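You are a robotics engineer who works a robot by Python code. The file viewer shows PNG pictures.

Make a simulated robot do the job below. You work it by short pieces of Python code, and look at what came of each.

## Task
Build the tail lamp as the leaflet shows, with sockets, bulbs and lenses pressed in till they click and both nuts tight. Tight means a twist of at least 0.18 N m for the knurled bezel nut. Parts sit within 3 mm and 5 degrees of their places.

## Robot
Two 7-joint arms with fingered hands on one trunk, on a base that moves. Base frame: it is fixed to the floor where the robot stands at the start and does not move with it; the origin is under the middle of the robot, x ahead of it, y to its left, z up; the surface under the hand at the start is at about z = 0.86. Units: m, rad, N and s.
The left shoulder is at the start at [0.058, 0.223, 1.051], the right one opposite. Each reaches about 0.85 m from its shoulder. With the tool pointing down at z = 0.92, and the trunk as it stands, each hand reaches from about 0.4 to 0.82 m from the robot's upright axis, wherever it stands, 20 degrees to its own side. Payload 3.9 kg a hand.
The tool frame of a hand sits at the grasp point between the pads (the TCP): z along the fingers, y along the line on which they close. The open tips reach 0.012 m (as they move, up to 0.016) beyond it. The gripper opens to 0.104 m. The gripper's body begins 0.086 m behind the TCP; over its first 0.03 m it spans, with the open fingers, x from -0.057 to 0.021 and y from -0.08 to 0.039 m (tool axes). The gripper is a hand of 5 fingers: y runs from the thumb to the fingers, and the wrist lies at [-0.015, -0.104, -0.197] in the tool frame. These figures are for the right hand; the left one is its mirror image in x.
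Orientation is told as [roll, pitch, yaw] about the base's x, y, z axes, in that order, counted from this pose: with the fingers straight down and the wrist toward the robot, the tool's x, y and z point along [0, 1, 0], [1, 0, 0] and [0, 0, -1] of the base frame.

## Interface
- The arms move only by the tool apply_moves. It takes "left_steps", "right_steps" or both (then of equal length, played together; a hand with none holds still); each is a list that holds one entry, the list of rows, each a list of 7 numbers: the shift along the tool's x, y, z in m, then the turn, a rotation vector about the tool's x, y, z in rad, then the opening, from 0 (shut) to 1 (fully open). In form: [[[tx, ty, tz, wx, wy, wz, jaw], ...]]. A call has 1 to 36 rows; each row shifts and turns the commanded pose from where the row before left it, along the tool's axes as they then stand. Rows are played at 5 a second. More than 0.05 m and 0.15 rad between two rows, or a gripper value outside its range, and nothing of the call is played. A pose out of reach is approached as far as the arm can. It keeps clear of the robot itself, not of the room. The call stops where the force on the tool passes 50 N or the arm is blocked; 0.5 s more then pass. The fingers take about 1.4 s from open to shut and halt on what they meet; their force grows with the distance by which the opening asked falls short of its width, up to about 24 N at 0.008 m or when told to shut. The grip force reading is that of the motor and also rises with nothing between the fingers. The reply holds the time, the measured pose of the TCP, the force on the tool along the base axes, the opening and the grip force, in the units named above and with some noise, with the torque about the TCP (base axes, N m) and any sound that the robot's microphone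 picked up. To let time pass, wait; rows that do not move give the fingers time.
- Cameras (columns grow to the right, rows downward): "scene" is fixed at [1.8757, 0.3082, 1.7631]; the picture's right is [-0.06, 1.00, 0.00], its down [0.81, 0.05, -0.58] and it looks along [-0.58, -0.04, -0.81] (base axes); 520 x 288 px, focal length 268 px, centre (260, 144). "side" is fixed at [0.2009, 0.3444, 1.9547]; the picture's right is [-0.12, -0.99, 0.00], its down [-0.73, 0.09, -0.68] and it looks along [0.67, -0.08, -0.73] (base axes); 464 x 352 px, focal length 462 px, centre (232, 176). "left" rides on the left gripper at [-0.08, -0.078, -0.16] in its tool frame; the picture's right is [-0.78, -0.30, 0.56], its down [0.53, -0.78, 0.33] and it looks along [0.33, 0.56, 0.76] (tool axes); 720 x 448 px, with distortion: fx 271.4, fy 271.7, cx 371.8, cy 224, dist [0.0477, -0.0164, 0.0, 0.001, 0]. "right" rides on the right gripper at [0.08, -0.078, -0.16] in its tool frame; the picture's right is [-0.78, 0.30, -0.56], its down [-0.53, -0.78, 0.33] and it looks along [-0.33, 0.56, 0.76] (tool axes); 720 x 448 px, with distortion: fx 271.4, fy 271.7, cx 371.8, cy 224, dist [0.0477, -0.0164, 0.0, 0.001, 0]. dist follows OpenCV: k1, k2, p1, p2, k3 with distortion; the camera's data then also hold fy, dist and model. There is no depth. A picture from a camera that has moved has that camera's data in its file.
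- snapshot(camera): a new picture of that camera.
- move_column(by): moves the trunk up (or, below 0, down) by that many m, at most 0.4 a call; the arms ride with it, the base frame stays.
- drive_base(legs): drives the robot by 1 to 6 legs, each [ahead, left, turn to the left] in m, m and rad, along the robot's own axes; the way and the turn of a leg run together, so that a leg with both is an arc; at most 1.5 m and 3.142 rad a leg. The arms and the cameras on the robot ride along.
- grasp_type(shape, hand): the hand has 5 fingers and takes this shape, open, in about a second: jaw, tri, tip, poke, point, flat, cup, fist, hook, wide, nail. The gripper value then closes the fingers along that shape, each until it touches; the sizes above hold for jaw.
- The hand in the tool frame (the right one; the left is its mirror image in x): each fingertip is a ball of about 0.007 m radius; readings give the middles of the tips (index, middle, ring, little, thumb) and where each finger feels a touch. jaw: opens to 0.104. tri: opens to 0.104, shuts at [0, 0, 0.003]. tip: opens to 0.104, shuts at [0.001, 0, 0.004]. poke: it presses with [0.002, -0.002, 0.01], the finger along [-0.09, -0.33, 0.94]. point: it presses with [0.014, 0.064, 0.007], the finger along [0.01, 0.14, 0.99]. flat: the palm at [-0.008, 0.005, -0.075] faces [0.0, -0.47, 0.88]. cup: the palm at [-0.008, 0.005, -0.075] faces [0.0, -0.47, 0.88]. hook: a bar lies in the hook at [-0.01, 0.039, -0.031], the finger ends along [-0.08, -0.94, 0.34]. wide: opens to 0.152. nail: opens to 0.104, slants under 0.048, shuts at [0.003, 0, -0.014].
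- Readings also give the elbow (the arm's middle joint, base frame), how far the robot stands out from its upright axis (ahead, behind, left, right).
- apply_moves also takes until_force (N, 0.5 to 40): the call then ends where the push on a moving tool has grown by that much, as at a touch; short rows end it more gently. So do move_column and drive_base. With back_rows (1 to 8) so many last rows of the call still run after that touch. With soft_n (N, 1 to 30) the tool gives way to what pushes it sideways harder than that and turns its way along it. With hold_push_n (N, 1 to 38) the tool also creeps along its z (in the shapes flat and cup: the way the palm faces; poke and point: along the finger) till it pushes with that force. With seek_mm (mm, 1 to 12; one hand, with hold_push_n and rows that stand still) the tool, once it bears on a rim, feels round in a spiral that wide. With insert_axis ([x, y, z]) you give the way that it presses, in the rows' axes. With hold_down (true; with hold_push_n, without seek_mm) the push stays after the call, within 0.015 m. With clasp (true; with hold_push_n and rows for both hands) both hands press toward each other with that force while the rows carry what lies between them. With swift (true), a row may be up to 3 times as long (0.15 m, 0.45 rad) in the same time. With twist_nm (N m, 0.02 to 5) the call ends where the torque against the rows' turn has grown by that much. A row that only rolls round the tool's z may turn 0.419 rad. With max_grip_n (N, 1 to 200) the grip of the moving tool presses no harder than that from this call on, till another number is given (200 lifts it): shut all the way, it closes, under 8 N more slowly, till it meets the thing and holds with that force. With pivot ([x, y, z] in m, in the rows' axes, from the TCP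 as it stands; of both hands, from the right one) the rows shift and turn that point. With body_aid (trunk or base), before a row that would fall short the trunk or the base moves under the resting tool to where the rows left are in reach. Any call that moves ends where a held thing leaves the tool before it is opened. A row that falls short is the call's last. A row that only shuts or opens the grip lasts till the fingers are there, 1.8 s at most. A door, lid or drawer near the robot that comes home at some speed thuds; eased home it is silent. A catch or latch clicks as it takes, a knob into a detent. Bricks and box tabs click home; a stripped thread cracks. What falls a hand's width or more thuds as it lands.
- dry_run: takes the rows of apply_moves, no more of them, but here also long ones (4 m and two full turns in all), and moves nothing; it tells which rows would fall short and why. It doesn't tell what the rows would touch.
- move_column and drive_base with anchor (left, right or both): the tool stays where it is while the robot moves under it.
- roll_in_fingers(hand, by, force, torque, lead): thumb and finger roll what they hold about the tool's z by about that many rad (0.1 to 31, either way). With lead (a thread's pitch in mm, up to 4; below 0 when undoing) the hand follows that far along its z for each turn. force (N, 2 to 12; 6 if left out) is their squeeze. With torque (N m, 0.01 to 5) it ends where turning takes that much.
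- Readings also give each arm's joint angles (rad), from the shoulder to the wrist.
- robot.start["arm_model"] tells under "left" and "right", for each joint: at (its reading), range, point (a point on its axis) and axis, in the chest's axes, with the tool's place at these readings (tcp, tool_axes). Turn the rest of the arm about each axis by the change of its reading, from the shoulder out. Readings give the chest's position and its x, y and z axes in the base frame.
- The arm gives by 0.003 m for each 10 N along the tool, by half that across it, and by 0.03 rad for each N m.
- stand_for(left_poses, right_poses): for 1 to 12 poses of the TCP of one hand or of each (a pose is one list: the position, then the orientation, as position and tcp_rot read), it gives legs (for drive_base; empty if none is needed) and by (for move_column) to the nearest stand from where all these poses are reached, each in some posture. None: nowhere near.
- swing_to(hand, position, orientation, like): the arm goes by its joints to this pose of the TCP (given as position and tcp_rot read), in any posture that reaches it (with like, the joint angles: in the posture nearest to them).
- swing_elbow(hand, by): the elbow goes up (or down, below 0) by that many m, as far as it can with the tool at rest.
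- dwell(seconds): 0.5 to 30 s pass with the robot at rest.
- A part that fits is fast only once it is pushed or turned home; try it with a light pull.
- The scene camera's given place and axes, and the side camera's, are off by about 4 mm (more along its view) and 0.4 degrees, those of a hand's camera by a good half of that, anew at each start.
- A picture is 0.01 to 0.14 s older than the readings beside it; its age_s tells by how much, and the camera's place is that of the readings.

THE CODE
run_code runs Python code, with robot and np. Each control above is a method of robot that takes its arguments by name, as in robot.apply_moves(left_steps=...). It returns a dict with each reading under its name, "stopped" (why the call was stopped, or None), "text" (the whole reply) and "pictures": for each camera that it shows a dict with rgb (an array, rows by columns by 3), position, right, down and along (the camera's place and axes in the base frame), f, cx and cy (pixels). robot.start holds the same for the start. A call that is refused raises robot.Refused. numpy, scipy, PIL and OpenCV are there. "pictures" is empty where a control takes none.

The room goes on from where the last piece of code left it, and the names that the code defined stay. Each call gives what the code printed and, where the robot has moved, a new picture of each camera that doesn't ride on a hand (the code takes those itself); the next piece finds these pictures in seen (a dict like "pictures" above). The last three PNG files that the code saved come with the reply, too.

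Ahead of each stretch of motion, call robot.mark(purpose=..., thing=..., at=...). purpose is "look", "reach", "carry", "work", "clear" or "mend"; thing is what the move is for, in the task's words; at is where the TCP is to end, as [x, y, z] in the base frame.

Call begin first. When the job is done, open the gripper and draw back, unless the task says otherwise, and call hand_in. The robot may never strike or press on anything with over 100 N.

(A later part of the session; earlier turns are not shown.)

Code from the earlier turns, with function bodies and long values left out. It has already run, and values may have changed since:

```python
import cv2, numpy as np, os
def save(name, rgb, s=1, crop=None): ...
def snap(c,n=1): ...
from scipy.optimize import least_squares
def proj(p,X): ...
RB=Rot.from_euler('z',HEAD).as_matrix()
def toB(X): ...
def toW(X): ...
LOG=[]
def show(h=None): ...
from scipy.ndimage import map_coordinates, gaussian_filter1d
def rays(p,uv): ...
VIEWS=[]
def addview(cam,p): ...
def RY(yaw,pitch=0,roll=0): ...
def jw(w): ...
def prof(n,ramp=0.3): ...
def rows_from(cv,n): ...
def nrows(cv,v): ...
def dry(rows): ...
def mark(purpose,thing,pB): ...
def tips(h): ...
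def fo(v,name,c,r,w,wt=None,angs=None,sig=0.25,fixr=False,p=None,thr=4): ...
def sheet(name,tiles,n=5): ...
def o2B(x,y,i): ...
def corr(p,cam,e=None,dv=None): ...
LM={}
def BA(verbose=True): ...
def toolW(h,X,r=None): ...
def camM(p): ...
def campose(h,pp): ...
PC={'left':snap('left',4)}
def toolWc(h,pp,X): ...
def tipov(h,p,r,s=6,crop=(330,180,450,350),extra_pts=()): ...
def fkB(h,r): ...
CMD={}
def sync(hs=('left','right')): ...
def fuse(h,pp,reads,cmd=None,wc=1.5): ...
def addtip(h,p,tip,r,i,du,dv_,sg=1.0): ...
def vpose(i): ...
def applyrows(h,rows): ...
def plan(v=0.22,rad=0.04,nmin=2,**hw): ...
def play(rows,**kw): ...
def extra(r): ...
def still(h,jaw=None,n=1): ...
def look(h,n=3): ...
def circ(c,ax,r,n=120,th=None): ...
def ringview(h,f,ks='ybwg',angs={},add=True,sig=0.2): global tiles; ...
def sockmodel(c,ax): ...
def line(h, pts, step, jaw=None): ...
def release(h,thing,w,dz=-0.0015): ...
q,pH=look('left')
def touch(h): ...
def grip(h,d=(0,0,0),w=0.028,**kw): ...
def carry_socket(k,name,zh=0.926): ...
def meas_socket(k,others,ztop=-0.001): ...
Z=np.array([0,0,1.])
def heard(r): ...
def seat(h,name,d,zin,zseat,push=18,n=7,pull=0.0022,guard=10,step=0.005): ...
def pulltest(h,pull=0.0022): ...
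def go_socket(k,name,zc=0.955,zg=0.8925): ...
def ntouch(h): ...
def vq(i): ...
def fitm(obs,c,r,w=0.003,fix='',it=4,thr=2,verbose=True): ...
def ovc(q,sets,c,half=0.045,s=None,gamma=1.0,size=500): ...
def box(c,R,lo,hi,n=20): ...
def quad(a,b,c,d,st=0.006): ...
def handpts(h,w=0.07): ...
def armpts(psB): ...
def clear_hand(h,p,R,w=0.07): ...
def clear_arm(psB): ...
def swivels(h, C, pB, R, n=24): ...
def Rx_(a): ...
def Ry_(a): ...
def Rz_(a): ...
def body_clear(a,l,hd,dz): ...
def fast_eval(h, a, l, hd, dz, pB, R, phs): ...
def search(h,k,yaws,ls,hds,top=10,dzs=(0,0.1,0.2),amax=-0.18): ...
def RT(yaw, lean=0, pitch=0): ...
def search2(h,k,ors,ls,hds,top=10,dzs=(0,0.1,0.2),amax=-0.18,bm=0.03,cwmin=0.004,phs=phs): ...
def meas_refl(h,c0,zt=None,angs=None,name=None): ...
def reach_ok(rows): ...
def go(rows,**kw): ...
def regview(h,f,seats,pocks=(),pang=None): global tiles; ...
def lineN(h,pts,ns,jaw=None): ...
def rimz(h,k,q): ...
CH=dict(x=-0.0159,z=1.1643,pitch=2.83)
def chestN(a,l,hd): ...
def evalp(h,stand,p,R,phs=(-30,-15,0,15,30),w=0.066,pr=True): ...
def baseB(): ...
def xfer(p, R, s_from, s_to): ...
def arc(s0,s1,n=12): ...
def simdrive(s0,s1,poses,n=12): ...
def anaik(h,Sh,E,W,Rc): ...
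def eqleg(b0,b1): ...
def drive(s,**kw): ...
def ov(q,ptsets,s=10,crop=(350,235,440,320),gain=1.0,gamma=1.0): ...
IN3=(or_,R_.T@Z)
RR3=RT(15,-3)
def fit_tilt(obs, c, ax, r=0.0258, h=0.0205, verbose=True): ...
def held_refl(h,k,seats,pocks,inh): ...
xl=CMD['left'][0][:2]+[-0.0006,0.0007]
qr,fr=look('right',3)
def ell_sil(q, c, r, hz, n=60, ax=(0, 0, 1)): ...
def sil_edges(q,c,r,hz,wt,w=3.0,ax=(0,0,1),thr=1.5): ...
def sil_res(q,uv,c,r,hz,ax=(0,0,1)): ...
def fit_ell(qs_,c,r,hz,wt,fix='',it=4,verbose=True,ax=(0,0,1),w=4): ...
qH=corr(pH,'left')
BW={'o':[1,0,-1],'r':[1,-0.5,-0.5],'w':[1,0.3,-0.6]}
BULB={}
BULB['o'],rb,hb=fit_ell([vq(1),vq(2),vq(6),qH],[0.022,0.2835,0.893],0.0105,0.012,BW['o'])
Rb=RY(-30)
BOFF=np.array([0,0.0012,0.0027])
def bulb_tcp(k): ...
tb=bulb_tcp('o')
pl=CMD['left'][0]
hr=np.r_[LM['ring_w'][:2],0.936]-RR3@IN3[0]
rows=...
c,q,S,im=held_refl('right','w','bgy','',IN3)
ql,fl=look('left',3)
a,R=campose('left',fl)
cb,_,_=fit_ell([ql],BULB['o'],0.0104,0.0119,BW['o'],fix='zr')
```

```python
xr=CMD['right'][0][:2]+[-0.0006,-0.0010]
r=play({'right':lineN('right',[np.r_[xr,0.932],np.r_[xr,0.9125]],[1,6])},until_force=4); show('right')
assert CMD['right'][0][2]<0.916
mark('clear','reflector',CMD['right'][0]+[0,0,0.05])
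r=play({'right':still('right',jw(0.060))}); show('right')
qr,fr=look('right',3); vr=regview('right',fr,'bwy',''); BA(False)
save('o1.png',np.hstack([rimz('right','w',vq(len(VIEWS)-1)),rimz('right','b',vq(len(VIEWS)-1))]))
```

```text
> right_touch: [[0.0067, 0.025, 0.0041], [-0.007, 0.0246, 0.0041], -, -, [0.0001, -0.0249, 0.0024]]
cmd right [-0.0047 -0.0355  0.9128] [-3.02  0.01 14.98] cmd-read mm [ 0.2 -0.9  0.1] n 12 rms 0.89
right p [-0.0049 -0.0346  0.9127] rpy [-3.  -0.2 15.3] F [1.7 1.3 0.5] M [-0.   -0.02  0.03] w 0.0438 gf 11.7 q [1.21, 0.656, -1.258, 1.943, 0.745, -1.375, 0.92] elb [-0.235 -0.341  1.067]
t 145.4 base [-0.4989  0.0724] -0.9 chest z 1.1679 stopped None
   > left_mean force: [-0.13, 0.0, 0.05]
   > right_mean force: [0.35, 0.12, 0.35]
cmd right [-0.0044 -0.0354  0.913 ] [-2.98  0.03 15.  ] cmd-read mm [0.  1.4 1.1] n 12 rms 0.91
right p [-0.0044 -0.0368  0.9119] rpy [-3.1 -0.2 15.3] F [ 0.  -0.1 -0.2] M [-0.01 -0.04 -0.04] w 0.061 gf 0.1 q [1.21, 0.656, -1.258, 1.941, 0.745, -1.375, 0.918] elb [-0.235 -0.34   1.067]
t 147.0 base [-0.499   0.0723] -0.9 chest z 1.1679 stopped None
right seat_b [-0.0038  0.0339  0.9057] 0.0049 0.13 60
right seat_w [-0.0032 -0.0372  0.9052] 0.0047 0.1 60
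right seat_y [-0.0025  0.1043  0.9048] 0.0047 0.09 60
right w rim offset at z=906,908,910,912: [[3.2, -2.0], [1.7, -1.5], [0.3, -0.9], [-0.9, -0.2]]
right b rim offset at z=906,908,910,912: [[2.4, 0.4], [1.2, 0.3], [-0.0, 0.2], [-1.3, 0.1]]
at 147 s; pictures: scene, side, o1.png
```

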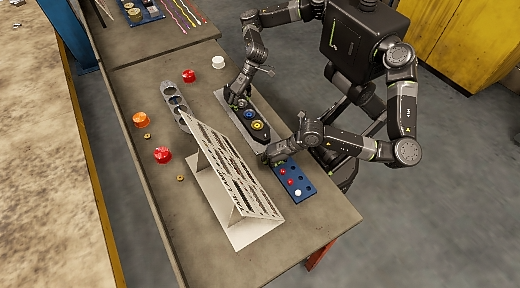

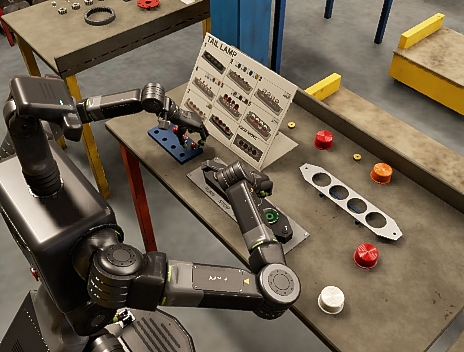

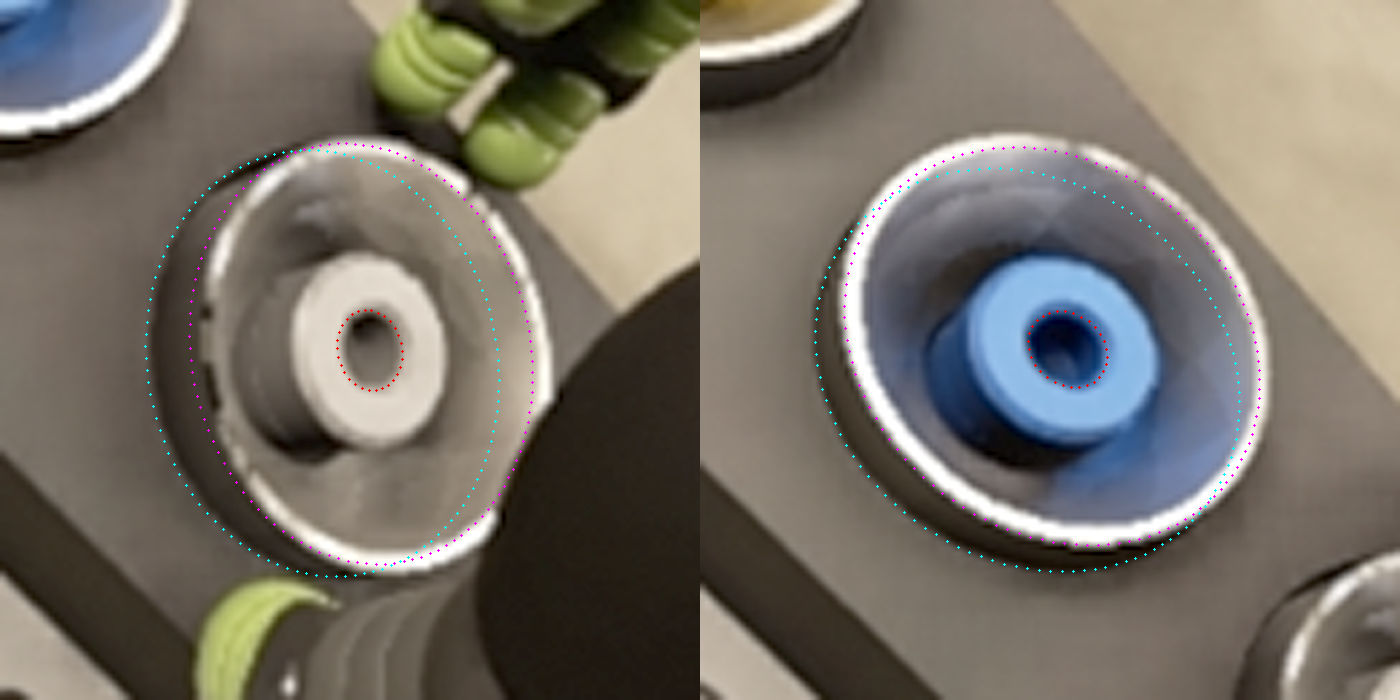

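```python
import inspect
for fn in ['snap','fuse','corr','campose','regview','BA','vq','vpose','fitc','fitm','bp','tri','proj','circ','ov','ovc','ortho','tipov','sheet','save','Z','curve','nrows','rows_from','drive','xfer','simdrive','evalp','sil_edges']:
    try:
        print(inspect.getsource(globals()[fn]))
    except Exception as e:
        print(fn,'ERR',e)
print(BOFF,BW,BULB)
show()
```

```text
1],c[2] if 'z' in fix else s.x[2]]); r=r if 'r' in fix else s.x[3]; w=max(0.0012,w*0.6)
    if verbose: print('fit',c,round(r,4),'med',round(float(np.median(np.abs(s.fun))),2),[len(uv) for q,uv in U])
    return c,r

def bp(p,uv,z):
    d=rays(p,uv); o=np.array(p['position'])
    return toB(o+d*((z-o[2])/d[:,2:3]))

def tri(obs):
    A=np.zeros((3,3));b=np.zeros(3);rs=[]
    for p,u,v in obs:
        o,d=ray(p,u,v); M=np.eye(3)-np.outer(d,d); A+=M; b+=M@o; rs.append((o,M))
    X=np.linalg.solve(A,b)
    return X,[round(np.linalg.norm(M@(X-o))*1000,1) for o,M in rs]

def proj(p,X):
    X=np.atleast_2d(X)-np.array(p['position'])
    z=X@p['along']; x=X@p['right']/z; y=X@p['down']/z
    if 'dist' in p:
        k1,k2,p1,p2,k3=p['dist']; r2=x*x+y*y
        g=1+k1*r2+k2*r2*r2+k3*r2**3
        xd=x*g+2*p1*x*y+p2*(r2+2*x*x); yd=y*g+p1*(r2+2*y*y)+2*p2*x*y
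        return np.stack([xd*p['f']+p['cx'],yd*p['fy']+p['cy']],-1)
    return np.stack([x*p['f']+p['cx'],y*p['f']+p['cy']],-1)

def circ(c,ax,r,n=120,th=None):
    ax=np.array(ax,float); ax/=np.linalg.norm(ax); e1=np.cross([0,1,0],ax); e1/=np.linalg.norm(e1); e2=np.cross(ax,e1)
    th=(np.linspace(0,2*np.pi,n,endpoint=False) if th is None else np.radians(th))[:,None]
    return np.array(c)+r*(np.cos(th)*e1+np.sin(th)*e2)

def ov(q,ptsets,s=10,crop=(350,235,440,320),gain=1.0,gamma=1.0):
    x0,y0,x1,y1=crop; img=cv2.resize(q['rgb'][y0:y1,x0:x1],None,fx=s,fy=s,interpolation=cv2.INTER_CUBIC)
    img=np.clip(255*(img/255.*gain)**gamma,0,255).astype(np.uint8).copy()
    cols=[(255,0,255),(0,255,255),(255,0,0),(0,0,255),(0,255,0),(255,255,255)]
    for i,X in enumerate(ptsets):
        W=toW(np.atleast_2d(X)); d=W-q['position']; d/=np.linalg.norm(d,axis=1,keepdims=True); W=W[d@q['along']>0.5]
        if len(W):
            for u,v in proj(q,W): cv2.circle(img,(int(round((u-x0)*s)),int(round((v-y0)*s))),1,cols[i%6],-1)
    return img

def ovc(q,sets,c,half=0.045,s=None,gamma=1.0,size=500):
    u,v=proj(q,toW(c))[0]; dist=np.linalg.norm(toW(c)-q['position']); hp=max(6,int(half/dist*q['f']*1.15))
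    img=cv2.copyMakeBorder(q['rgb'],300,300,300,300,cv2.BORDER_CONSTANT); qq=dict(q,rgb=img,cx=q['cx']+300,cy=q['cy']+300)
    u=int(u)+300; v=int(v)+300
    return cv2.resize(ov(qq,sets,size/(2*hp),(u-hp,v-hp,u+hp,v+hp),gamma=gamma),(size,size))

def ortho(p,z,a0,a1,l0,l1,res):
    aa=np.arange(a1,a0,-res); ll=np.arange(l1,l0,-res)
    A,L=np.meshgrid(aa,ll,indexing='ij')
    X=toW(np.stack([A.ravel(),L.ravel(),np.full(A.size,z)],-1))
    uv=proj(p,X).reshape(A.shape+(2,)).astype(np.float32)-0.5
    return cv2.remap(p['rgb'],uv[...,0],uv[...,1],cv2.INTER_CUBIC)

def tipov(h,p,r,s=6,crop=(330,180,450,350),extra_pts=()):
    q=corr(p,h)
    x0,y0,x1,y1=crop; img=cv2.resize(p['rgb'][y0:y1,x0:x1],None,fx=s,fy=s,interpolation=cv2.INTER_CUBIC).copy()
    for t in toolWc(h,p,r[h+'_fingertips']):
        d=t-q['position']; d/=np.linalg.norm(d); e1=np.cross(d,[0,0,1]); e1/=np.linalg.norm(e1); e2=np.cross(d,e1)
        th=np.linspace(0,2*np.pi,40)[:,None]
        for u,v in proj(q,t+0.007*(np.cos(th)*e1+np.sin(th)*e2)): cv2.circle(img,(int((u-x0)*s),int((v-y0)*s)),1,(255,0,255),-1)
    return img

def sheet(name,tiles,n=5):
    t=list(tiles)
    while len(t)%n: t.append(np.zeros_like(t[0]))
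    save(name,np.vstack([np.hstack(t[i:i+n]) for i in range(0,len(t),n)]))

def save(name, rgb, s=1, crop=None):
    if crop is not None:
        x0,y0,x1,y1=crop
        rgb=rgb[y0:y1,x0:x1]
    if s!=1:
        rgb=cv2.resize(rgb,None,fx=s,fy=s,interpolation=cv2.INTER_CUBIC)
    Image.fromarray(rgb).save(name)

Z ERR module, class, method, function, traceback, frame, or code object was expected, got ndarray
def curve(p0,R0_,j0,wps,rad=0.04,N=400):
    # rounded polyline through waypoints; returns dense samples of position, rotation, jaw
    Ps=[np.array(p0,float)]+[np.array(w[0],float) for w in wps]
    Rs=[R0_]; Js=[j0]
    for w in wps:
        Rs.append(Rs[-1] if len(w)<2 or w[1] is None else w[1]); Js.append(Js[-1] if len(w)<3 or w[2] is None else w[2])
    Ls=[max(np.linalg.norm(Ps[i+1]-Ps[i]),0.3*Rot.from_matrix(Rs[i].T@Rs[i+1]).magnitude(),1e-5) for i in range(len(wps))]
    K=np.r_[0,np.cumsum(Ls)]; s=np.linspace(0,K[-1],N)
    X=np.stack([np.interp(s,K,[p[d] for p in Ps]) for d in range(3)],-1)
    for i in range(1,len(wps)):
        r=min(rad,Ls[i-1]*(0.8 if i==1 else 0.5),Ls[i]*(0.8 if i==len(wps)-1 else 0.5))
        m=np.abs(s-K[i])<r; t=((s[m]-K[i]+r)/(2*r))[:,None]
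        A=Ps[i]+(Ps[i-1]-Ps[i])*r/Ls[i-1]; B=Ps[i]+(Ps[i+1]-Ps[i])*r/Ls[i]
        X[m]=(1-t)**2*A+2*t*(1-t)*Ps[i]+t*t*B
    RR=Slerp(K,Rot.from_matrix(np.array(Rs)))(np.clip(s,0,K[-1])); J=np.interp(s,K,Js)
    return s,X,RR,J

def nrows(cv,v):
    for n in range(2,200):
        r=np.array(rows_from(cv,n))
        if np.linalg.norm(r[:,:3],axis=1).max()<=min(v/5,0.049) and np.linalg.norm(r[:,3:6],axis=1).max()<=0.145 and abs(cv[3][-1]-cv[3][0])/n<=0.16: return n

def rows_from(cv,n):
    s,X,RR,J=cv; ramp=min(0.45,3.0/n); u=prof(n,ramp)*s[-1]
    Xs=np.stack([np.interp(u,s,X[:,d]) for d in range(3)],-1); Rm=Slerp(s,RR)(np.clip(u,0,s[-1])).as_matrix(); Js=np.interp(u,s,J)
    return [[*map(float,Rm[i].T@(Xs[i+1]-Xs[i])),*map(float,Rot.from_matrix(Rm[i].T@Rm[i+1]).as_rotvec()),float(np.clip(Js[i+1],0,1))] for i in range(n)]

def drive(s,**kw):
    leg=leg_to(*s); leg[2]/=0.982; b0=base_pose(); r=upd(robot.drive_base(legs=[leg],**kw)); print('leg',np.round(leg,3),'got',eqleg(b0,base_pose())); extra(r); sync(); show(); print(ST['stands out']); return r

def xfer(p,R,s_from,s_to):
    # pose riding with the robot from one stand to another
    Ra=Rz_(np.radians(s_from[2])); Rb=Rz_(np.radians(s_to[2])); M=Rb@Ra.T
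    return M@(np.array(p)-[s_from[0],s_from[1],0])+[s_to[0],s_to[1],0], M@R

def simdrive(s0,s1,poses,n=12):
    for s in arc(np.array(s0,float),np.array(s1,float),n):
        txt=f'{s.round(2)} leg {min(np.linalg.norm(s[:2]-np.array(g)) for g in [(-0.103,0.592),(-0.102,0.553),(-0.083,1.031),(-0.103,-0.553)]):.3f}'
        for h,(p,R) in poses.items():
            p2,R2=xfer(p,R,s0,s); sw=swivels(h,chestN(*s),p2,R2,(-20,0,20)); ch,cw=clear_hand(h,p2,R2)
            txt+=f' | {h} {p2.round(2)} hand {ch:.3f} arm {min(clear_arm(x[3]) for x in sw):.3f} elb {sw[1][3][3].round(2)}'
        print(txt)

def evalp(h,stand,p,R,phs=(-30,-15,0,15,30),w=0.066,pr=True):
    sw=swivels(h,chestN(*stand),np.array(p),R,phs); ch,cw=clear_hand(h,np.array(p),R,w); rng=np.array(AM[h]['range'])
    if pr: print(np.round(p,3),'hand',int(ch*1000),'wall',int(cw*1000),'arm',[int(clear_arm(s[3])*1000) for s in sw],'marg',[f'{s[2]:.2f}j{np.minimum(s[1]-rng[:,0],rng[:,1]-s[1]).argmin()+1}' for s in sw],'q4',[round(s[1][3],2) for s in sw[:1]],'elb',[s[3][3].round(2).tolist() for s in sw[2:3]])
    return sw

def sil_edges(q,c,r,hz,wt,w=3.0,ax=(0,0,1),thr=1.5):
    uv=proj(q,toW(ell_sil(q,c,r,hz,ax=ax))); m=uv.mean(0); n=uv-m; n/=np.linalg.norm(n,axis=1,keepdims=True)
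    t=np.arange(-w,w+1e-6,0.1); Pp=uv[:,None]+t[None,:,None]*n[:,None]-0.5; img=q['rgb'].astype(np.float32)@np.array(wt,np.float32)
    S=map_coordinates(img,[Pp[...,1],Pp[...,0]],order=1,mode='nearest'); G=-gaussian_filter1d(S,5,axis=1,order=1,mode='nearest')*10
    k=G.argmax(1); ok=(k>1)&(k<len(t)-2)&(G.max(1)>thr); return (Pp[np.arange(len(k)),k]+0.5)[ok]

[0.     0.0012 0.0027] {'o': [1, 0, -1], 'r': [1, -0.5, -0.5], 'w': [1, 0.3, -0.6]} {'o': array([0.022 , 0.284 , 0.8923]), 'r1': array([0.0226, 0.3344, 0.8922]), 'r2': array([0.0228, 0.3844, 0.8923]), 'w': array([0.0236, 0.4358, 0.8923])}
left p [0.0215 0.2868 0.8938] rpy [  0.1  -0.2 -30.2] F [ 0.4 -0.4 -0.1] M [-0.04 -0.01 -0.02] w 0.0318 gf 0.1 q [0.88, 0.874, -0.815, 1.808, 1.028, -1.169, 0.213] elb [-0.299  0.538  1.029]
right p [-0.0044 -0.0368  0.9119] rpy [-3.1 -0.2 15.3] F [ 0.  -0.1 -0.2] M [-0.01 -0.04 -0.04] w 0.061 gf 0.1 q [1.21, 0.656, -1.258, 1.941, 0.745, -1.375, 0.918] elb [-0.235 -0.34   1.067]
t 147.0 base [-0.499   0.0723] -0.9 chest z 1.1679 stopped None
at 147 s; pictures: none, as the robot has not moved
```

```python
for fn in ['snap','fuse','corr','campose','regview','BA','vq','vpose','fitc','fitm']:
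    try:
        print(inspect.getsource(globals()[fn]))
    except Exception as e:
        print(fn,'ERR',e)
ps=snap('side',2); pc=snap('scene',2)
print(type(ps))
ql,fl=look('left',3)
save('a.png',ql['rgb'],2)
```

```text
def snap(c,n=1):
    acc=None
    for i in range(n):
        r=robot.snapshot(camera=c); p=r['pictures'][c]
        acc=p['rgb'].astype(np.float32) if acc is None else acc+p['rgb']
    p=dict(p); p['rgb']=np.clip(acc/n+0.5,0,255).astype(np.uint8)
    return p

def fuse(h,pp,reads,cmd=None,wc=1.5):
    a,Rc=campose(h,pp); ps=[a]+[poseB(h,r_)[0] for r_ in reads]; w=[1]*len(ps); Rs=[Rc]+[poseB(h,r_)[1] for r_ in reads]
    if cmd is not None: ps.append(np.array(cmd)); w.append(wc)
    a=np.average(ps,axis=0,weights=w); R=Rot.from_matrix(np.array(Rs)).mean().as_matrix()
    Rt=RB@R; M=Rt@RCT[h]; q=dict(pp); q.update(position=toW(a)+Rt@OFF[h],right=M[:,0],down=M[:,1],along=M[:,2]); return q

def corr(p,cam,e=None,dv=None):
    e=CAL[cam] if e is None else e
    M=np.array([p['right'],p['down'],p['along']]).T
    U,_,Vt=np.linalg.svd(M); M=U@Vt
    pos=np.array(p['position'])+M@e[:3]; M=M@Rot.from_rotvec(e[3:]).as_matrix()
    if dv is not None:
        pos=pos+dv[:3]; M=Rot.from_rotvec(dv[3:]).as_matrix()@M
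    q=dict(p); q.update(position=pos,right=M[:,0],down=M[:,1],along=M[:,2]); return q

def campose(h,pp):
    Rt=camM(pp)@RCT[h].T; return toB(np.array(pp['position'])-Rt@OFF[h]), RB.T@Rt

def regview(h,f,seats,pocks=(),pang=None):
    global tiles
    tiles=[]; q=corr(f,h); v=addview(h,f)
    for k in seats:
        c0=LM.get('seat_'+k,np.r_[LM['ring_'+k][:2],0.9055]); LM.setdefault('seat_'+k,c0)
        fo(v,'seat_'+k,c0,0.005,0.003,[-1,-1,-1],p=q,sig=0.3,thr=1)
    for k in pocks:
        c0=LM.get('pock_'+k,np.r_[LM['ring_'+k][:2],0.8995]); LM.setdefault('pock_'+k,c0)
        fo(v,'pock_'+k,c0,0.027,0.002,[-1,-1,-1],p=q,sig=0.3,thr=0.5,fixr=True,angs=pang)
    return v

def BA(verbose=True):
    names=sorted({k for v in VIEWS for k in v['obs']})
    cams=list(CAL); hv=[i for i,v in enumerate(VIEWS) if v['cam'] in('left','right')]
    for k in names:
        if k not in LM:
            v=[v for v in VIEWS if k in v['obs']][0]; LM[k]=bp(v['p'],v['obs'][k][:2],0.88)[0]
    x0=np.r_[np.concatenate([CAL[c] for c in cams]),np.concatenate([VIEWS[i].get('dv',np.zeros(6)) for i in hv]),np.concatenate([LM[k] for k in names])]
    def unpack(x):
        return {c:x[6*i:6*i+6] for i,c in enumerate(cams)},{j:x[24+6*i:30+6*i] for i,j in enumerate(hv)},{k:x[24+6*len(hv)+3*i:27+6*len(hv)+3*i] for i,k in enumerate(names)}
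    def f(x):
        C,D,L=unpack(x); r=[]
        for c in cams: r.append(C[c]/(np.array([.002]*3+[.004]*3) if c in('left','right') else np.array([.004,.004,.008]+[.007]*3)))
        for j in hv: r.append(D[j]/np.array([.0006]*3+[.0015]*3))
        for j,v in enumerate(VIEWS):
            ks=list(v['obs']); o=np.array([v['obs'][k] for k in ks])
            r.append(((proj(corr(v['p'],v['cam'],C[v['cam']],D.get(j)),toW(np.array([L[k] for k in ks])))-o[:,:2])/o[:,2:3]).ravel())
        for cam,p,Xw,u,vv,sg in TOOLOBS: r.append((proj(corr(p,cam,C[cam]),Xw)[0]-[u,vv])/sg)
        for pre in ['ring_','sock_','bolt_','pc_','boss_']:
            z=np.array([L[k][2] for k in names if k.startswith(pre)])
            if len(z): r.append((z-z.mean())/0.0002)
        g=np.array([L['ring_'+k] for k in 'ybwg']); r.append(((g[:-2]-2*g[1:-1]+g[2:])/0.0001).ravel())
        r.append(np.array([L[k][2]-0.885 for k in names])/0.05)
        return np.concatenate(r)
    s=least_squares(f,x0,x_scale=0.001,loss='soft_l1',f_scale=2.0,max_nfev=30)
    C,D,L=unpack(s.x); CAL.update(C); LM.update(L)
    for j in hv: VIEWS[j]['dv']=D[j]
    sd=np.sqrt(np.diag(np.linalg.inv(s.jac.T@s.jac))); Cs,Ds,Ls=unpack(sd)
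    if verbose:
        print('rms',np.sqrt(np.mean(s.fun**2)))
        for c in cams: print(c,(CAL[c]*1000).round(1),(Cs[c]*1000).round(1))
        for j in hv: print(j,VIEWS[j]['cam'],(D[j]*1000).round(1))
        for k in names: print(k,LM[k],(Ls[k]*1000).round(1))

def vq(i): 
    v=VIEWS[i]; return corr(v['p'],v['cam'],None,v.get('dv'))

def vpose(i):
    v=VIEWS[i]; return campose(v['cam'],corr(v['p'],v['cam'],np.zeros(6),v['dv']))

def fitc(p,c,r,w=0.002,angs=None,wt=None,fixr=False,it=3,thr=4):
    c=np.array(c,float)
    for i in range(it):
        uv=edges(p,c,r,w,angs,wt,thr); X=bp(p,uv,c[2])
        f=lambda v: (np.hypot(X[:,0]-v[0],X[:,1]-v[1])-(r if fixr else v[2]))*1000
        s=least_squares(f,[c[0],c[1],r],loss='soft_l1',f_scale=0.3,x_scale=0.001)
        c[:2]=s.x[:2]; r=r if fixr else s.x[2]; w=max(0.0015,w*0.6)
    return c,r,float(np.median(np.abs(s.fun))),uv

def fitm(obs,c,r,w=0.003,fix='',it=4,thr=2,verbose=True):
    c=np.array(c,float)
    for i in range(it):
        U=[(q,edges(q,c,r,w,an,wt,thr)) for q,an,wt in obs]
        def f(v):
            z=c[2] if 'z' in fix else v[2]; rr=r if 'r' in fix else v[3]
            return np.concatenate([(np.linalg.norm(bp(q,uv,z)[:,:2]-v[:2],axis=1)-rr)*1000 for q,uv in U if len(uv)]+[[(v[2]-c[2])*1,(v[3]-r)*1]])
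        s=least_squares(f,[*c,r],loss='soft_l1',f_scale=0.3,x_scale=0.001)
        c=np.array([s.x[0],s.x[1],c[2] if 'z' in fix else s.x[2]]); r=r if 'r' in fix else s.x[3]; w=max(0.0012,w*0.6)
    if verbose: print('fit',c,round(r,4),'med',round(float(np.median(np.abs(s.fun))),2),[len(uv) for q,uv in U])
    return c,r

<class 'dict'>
at 147 s; pictures: a.png
```

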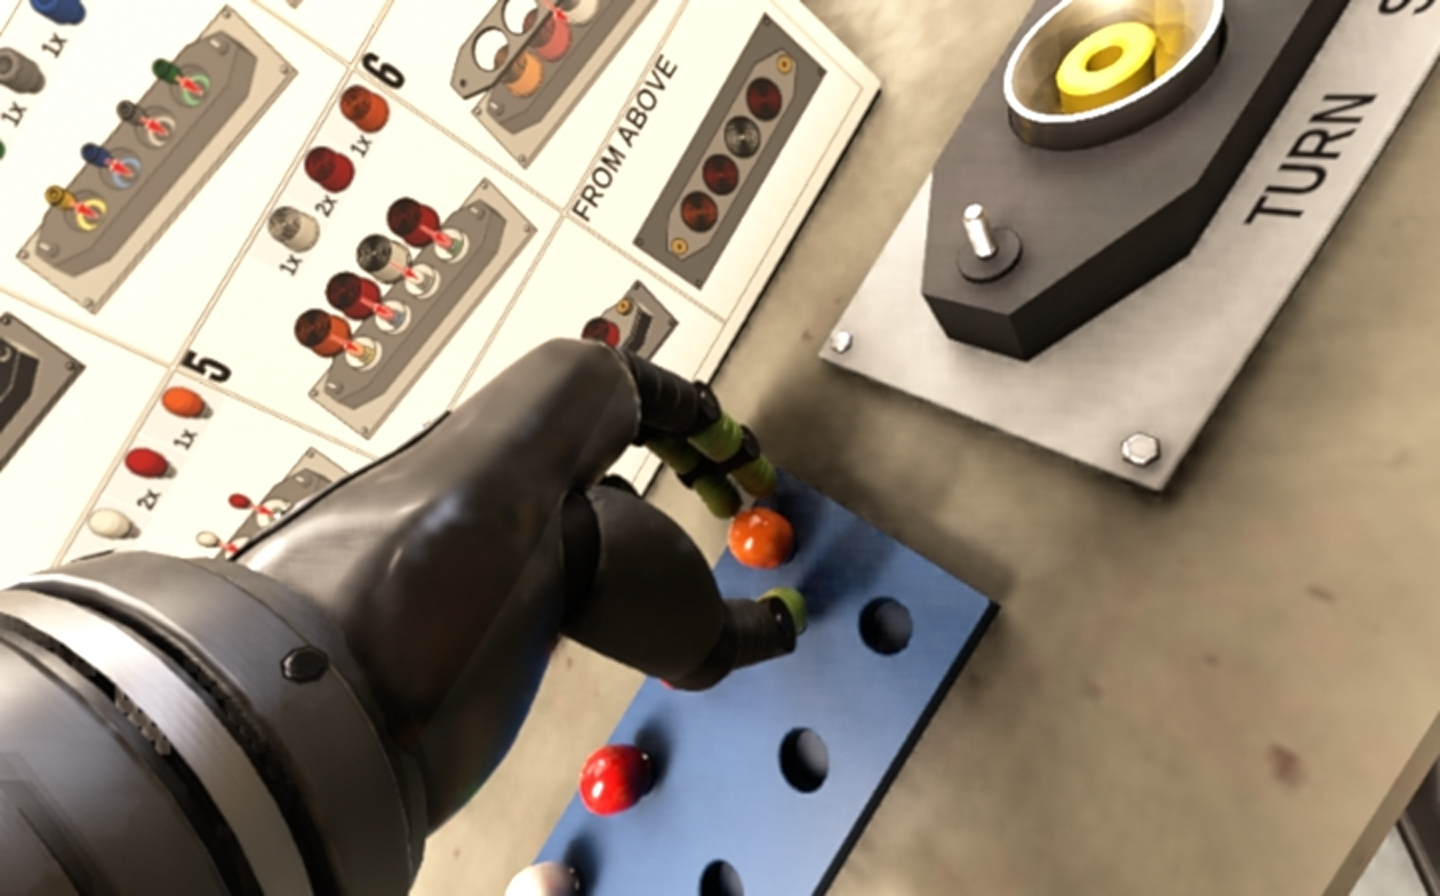

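```python
sync()
S0=(-0.499,0.072,-0.9)
for yaw in (-30,-15,0,15):
    print('yaw',yaw)
    for p in [(-0.054,-0.386,0.96),(-0.054,-0.386,0.89),(0.117,-0.362,0.89),(-0.004,-0.036,0.93),(-0.004,-0.106,0.93)]:
        try: evalp('right',S0,p,RY(yaw))
        except Exception as e: print(p,'ERR',e)
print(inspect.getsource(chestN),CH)
```

```text
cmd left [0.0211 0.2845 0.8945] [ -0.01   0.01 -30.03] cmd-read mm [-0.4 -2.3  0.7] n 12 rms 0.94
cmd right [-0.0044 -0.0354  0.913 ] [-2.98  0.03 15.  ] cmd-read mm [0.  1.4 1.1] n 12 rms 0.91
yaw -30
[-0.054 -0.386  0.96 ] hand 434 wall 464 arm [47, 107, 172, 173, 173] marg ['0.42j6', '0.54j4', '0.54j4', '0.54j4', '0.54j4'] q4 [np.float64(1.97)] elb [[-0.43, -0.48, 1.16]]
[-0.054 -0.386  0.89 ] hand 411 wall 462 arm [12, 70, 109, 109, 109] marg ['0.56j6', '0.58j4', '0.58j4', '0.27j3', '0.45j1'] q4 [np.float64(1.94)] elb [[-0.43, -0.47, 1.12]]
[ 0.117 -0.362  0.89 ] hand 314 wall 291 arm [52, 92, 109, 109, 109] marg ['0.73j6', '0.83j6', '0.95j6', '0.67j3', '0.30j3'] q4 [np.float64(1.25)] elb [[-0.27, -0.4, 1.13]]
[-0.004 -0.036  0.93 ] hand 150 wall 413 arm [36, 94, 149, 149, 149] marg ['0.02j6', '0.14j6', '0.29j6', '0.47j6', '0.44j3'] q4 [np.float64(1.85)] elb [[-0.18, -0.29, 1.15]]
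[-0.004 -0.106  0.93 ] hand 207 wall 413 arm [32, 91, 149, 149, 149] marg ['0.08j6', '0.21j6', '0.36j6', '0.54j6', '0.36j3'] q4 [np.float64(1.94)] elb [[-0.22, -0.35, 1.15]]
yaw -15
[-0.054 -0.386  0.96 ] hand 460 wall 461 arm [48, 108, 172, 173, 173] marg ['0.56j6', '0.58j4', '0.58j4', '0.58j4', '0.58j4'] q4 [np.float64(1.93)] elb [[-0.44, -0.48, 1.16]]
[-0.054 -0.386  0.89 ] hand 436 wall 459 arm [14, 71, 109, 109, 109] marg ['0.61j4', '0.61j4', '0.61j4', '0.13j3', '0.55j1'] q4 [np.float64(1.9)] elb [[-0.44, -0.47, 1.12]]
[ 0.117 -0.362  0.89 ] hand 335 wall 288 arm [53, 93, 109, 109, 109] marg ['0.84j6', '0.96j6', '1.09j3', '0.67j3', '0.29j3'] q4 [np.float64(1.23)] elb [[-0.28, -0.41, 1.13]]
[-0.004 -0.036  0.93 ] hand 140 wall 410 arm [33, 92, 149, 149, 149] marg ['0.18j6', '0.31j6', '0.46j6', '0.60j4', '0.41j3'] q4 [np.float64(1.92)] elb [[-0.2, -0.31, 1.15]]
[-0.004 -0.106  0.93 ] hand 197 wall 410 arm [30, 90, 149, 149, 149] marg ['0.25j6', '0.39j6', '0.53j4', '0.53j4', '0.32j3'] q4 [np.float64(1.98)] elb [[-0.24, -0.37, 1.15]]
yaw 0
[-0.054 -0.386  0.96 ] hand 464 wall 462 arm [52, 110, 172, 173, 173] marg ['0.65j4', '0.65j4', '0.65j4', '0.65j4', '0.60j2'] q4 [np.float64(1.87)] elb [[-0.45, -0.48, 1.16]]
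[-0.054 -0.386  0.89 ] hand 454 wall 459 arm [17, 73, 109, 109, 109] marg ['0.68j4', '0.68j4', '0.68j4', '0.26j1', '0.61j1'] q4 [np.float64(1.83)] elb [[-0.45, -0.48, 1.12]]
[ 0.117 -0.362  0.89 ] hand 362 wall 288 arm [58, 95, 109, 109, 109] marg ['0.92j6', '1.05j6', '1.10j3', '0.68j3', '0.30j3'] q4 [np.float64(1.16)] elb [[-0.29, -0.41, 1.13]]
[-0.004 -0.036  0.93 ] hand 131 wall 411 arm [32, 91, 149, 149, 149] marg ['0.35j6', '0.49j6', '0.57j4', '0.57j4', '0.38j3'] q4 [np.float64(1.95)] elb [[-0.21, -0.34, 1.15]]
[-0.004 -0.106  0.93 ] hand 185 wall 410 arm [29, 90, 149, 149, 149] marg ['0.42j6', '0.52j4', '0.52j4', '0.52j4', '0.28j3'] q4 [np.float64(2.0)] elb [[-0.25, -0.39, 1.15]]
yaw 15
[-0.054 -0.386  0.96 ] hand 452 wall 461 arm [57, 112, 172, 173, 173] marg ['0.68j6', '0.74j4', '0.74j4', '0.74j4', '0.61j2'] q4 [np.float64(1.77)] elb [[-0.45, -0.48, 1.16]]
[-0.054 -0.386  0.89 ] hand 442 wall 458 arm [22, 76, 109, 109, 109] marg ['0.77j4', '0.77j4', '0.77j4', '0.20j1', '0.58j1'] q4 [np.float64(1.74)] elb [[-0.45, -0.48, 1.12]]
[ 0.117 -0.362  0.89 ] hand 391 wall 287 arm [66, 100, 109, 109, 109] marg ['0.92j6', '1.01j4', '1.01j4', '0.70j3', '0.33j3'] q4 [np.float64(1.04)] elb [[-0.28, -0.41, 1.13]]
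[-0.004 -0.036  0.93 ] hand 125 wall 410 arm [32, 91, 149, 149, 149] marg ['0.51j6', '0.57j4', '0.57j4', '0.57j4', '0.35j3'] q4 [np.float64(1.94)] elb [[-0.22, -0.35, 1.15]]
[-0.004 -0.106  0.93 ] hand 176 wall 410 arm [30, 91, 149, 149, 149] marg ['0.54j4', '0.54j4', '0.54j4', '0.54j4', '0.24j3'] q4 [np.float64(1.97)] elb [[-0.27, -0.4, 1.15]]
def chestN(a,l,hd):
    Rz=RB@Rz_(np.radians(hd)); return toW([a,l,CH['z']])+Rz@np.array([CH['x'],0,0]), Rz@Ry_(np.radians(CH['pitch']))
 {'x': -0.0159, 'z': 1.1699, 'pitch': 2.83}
at 147 s; pictures: scene, side
```

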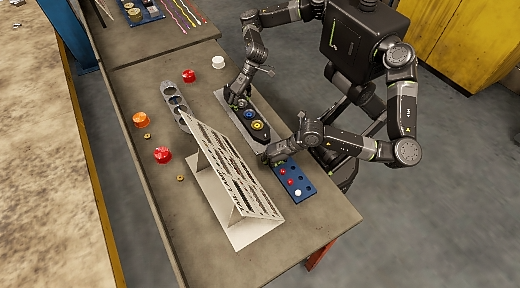

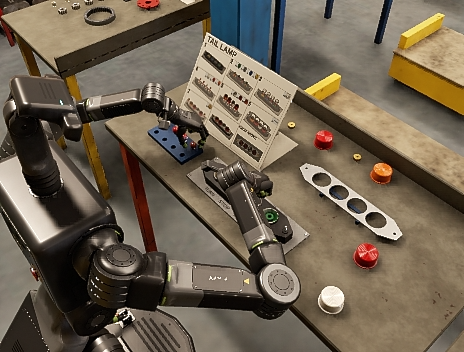

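```python
mark('reach','amber bulb',CMD['left'][0])
rowsL=[[-0.0018,0,0,0,0,0,jw(0.028)],[0,0,0,0,0,0,0.0]]
rowsR=lineN('right',[CMD['right'][0]+[0,0,0.012],CMD['right'][0]+[0,0,0.035]],[1,1])
r=go({'left':rowsL,'right':rowsR},max_grip_n=16); show(); tips('left')
ql,fl=look('left',3)
def inhand(h,f,c0,wt,r_=0.0104,hz=0.012):
    q=corr(f,h); c,_,_=fit_ell([q],c0,r_,hz,wt,fix='zr'); p,R=campose(h,f); return c,R.T@(c-p)
c,t=inhand('left',fl,BULB['o'],BW['o']); print(c,t)
save('a.png',ovc(ql,[ell_sil(ql,c,0.0104,0.012)],c,0.035,size=700))
```

```text
> left_touch: [[-0.0049, 0.0079, 0.0039], [0.0054, 0.0093, 0.0057], -, -, [0.0017, -0.0097, 0.0027]]
cmd left [0.0202 0.2828 0.8943] [ -0.01   0.02 -30.03] cmd-read mm [-1.2 -0.3 -0.4] n 12 rms 0.92
cmd right [-0.0045 -0.0354  0.9481] [-2.98  0.03 15.01] cmd-read mm [ 0.2  0.5 -2.2] n 12 rms 0.93
left p [0.0214 0.2831 0.8947] rpy [  0.1  -0.3 -30.2] F [ 1.8  0.1 -0.2] M [-0.04 -0.02  0.03] w 0.0146 gf 3.3 q [0.881, 0.871, -0.817, 1.813, 1.025, -1.173, 0.22] elb [-0.296  0.537  1.028]
right p [-0.0048 -0.0359  0.9503] rpy [-3.1 -0.2 15.3] F [ 1.1 -0.1  0.2] M [0. 0. 0.] w 0.0606 gf 0.1 q [1.292, 0.653, -1.234, 1.958, 0.827, -1.435, 0.915] elb [-0.227 -0.342  1.087]
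t 147.9 base [-0.4989  0.0724] -0.9 chest z 1.1685 stopped None
left [[-0.0091, 0.013, 0.0041], [0.0092, 0.0135, 0.004], [0.0247, -0.007, -0.0548], [0.0369, -0.0079, -0.0621], [0.0007, -0.0167, 0.0034]]
ell [0.0214 0.2845 0.8923] 0.0104 0.012 med 0.28 [57]
[0.0214 0.2845 0.8923] [ 0.0015 -0.0001  0.0022]
at 148 s; pictures: scene, side, a.png
```

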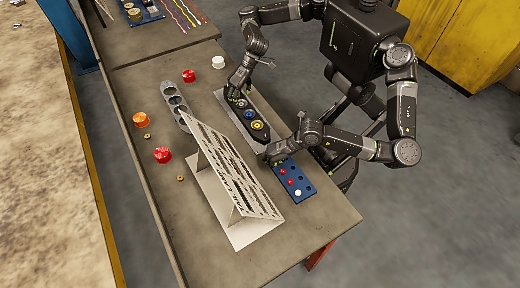

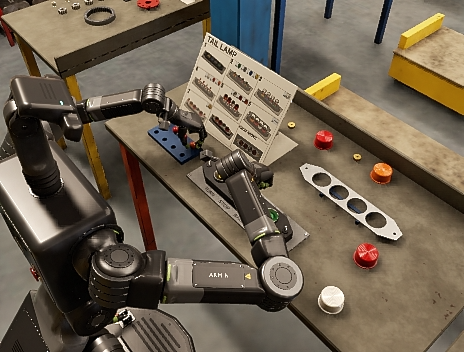

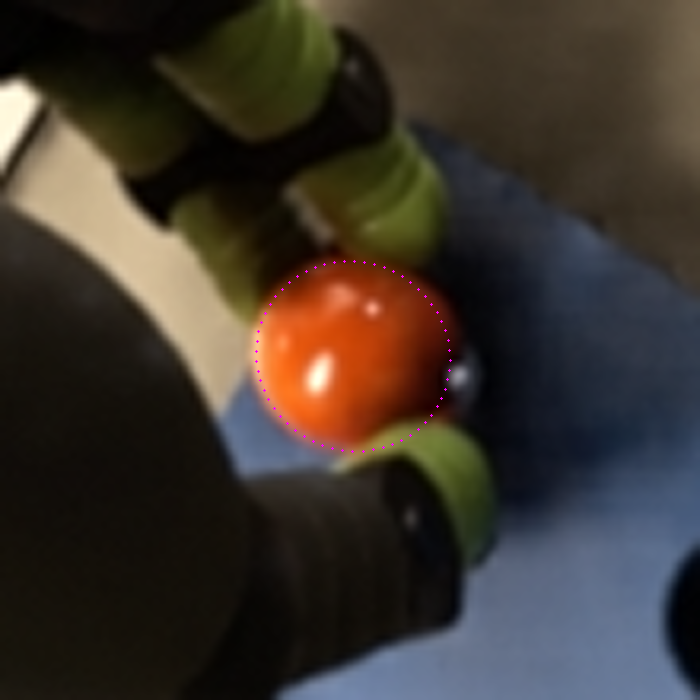

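```python
for x in LOG[-70:]:
    print(x['time'],x['left_grip_width'],x['left_finger_force'],x['right_grip_width'],x['right_finger_force'],x.get('stopped'))
print(r['text'])
```

```text
5.9 0.1035 0.1 0.1034 0.0 None
6.8 0.1022 0.0 0.1034 0.0 None
9.6 0.041 0.0 0.1034 0.1 None
10.8 0.0339 0.1 0.1034 0.1 None
11.9 0.0211 24.0 0.1034 0.1 None
14.7 0.0195 23.6 0.1034 0.0 None
17.2 0.0197 24.4 0.1034 0.0 stopped in row 10 (left hand): the force on the tool changed by as much as was asked; the commanded pose now lies on the row's line, as far along as the tool got
19.1 0.0205 23.7 0.1034 0.1 None
20.3 0.02 23.9 0.1034 0.0 None
21.4 0.0287 0.0 0.1034 0.2 None
24.5 0.0327 0.1 0.1034 0.0 None
26.2 0.0157 23.9 0.1034 0.0 None
29.7 0.0156 24.2 0.1034 0.0 None
30.9 0.0156 24.2 0.1034 0.1 None
32.5 0.0158 24.5 0.1034 0.1 None
33.9 0.0161 23.8 0.1034 0.0 None
35.4 0.0149 24.2 0.1034 0.0 None
36.5 0.0257 0.1 0.1034 0.3 None
39.2 0.0341 0.1 0.1034 0.1 None
41.0 0.0172 16.7 0.1034 0.1 None
44.2 0.0162 17.4 0.1034 0.0 None
45.5 0.0169 24.3 0.1034 0.2 None
47.2 0.0172 23.6 0.1034 0.0 None
48.5 0.0167 24.0 0.1034 0.0 None
49.2 0.0168 23.6 0.1034 0.1 None
51.0 0.0255 0.0 0.1034 0.0 None
54.3 0.0333 0.0 0.1034 0.1 None
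55.9 0.0157 19.1 0.1034 0.0 None
60.0 0.015 24.1 0.1034 0.1 None
61.1 0.0151 24.2 0.1034 0.0 None
62.9 0.0157 24.3 0.1034 0.1 None
64.4 0.0147 23.7 0.1034 0.1 None
66.6 0.0277 6.6 0.1034 0.1 None
67.5 0.0211 11.5 0.1022 0.2 None
70.6 0.0558 0.2 0.0675 0.2 None
73.5 0.0663 0.1 0.0675 0.2 None
75.2 0.0432 11.8 0.0435 12.6 None
79.6 0.0429 11.9 0.0434 12.1 None
81.9 0.0431 11.6 0.0432 12.1 stopped in row 8 (right hand): the force on the tool changed by as much as was asked; the commanded pose now lies on the row's line, as far along as the tool got
83.5 0.0657 6.7 0.0619 0.0 None
84.4 0.0631 0.0 0.0621 0.1 the held thing left the tool; the commanded pose is now the measured one
86.2 0.0628 0.1 0.0621 0.1 None
90.9 0.0663 0.1 0.0621 0.1 None
95.6 0.0663 0.1 0.0621 0.1 None
99.3 0.0663 0.1 0.0621 0.0 None
100.8 0.0459 12.3 0.0621 0.0 None
104.2 0.0429 12.3 0.0621 0.0 None
111.2 0.0432 12.2 0.0621 0.1 None
118.7 0.0428 11.8 0.0621 0.0 None
123.9 0.0437 11.7 0.0654 0.0 None
125.4 0.0437 11.9 0.0453 11.7 None
128.6 0.0422 12.2 0.0443 11.4 None
132.9 0.0433 11.8 0.0434 12.0 None
136.8 0.0433 12.1 0.0434 12.1 None
138.5 0.0428 12.0 0.0434 11.8 None
140.1 0.0607 0.1 0.0434 11.8 None
143.5 0.0318 0.0 0.0434 11.9 None
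145.4 0.0318 0.1 0.0438 11.7 None
147.0 0.0318 0.1 0.061 0.1 None
147.9 0.0146 3.3 0.0606 0.1 None
time: 147.9
left_position: [1.3287, 0.3354, 0.8947]
left_tcp_rot: [0.001, -0.005, -1.506]
left_ft_force: [1.1, -1.4, -0.2]
left_torque: [-0.04, 0.02, 0.03]
left_grip_width: 0.0146
left_finger_force: 3.3
left_shape: tri
left_fingertips: [[-0.0091, 0.013, 0.0041], [0.0092, 0.0135, 0.004], [0.0247, -0.007, -0.0548], [0.0369, -0.0079, -0.0621], [0.0007, -0.0167, 0.0034]]
left_touch: [[-0.0049, 0.0079, 0.0039], [0.0054, 0.0093, 0.0057], -, -, [0.0017, -0.0097, 0.0027]]
left_joint angles: [0.881, 0.871, -0.817, 1.813, 1.025, -1.173, 0.22]
left_elbow: [1.362, 0.7406, 1.0277]
right_position: [1.0495, 0.179, 0.9503]
right_tcp_rot: [-0.054, -0.004, -0.711]
right_ft_force: [0.5, -1.0, 0.2]
right_torque: [0.0, 0.0, 0.0]
right_grip_width: 0.0606
right_finger_force: 0.1
right_shape: tri
right_fingertips: [[0.0078, 0.0364, 0.0037], [-0.0098, 0.0368, 0.0041], [-0.0253, -0.0065, -0.056], [-0.0363, -0.008, -0.0623], [-0.0001, -0.038, 0.0035]]
right_joint angles: [1.292, 0.653, -1.234, 1.958, 0.827, -1.435, 0.915]
right_elbow: [0.6716, 0.1928, 1.0871]
left joints allow a turn about the tool's z of: [2.967, -2.793]
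right joints allow a turn about the tool's z of: [2.269, -3.491]
trunk travel left (down, up): [-0.284, 0.107]
robot x, y, heading: [0.8634, 0.6494, -0.994]
stands out: [0.572, 0.377, 0.545, 0.478]
chest position: [0.8549, 0.6659, 1.1685]
chest axes: [[0.5426, -0.8388, -0.0455], [0.8396, 0.5432, -0.0006], [0.0252, -0.0379, 0.999]]
at 148 s; pictures: none, as the robot has not moved
```

```python
p0=CMD['left'][0].copy(); sy=LM['seat_y']
hov=np.r_[sy[:2]-(Rb@[0.0005,-0.0003,0])[:2],0.945]
mark('carry','amber bulb',hov)
pr=CMD['right'][0].copy(); RL=RY(15)
rows=plan(left=[(p0+[0,0,0.075],Rb,None),(np.r_[hov[:2],0.969],Rb,None),(hov,Rb,None)],right=[(pr+[0,0,0.03],None,None),((-0.056,-0.384,0.978),RL,jw(0.08)),((-0.056,-0.384,0.955),RL,None)],v=0.18,rad=0.035)
P=p0.copy()
for x in rows['left']: P=P+Rb@np.array(x[:3]); print(P.round(4))
r=go(rows,max_grip_n=16); show(); tips('left')
ql,fl=look('left',4)
save('a.png',ovc(ql,[circ(sy,[0,0,1],0.005,30)],sy+[0,0,0.02],0.045,size=900))
```

```text
[0.0202 0.2828 0.8989]
[0.0202 0.2828 0.9126]
[0.0202 0.2828 0.9354]
[0.0196 0.2781 0.9554]
[0.0179 0.2648 0.9666]
[0.0152 0.2429 0.9693]
[0.0121 0.2184 0.9692]
[0.009  0.1939 0.9692]
[0.0059 0.1694 0.9691]
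[0.0028 0.1449 0.9691]
[-0.0003  0.1204  0.969 ]
[-0.0022  0.1058  0.9609]
[-0.0024  0.1034  0.9496]
[-0.0024  0.1034  0.945 ]
   > left_touch: [[-0.0051, 0.007, 0.0039], [0.0073, 0.0091, 0.0034], -, -, [0.0017, -0.0105, 0.0017]]
cmd left [-0.0026  0.1035  0.9453] [ -0.03  -0.04 -30.02] cmd-read mm [0.5 0.5 0.1] n 12 rms 0.88
cmd right [-0.0559 -0.3838  0.9554] [-0.03  0.03 14.99] cmd-read mm [-0.6 -2.1  0.7] n 12 rms 0.85
left p [-0.0031  0.1031  0.9452] rpy [  0.1  -0.2 -30.2] F [ 0.4 -0.7 -0.3] M [-0.02 -0.05 -0.01] w 0.0124 gf 15.3 q [1.087, 0.466, -0.986, 1.864, 0.796, -1.461, 0.604] elb [-0.207  0.422  1.026]
right p [-0.0552 -0.3816  0.9547] rpy [-0.1 -0.2 14.7] F [-0.1  0.9  0.1] M [0.01 0.   0.  ] w 0.0807 gf 0.0 q [1.066, 1.511, -1.044, 1.784, 1.543, -0.908, -0.017] elb [-0.452 -0.473  1.16 ]
t 151.9 base [-0.499   0.0723] -0.9 chest z 1.1691 stopped None
left [[-0.0072, 0.0107, 0.0042], [0.0098, 0.0137, 0.0045], [0.0246, -0.0037, -0.0661], [0.037, -0.0041, -0.071], [-0.0005, -0.0154, 0.0025]]
at 152 s; pictures: scene, side, a.png
```

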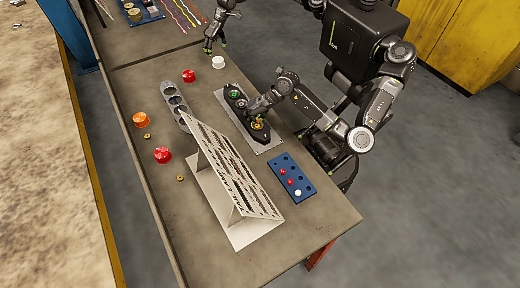

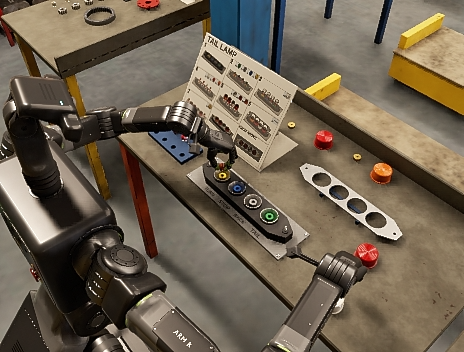

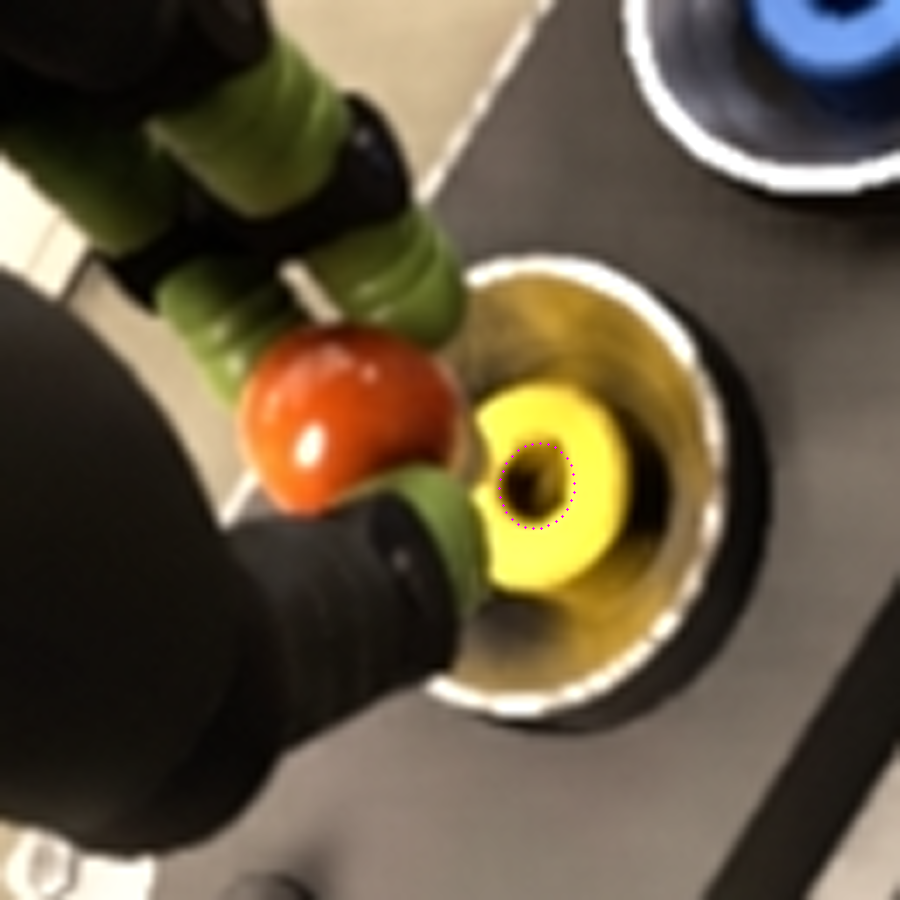

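```python
ql,fl=look('left',8)
pT,RT_=campose('left',fl); print(pT)
def bulbmodel(q,c,ax=(0,0,1)):
    ax=np.array(ax,float)/np.linalg.norm(ax)
    return [ell_sil(q,c,0.0104,0.012,ax=ax),circ(c-0.025*ax,ax,0.0045,24),circ(c-0.015*ax,ax,0.0065,24)]
c0=pT+RT_@[0.001,-0.001,0.003]
c,_,_=fit_ell([ql],c0,0.0104,0.012,[0.6,-1.2,0.0],fix='zr'); print(RT_.T@(c-pT))
t1=ovc(ql,[],c+[0,0,-0.012],0.025,size=700,gamma=0.8); t2=ovc(ql,bulbmodel(ql,c),c+[0,0,-0.012],0.025,size=700,gamma=0.8)
sheet('a.png',[t1,t2],2)
qs=corr(snap('scene',10),'scene'); qd=corr(snap('side',10),'side')
sheet('b.png',[ovc(q,[],c+[0,0,-0.012],0.04,size=500) for q in (qs,qd)]+[ovc(q,bulbmodel(q,c),c+[0,0,-0.012],0.04,size=500) for q in (qs,qd)],2)
```

```text
[-0.0028  0.1029  0.9456]
ell [-0.0011  0.1049  0.9426] 0.0104 0.012 med 0.14 [55]
[0.0025 0.0005 0.003 ]
at 152 s; pictures: a.png, b.png
```

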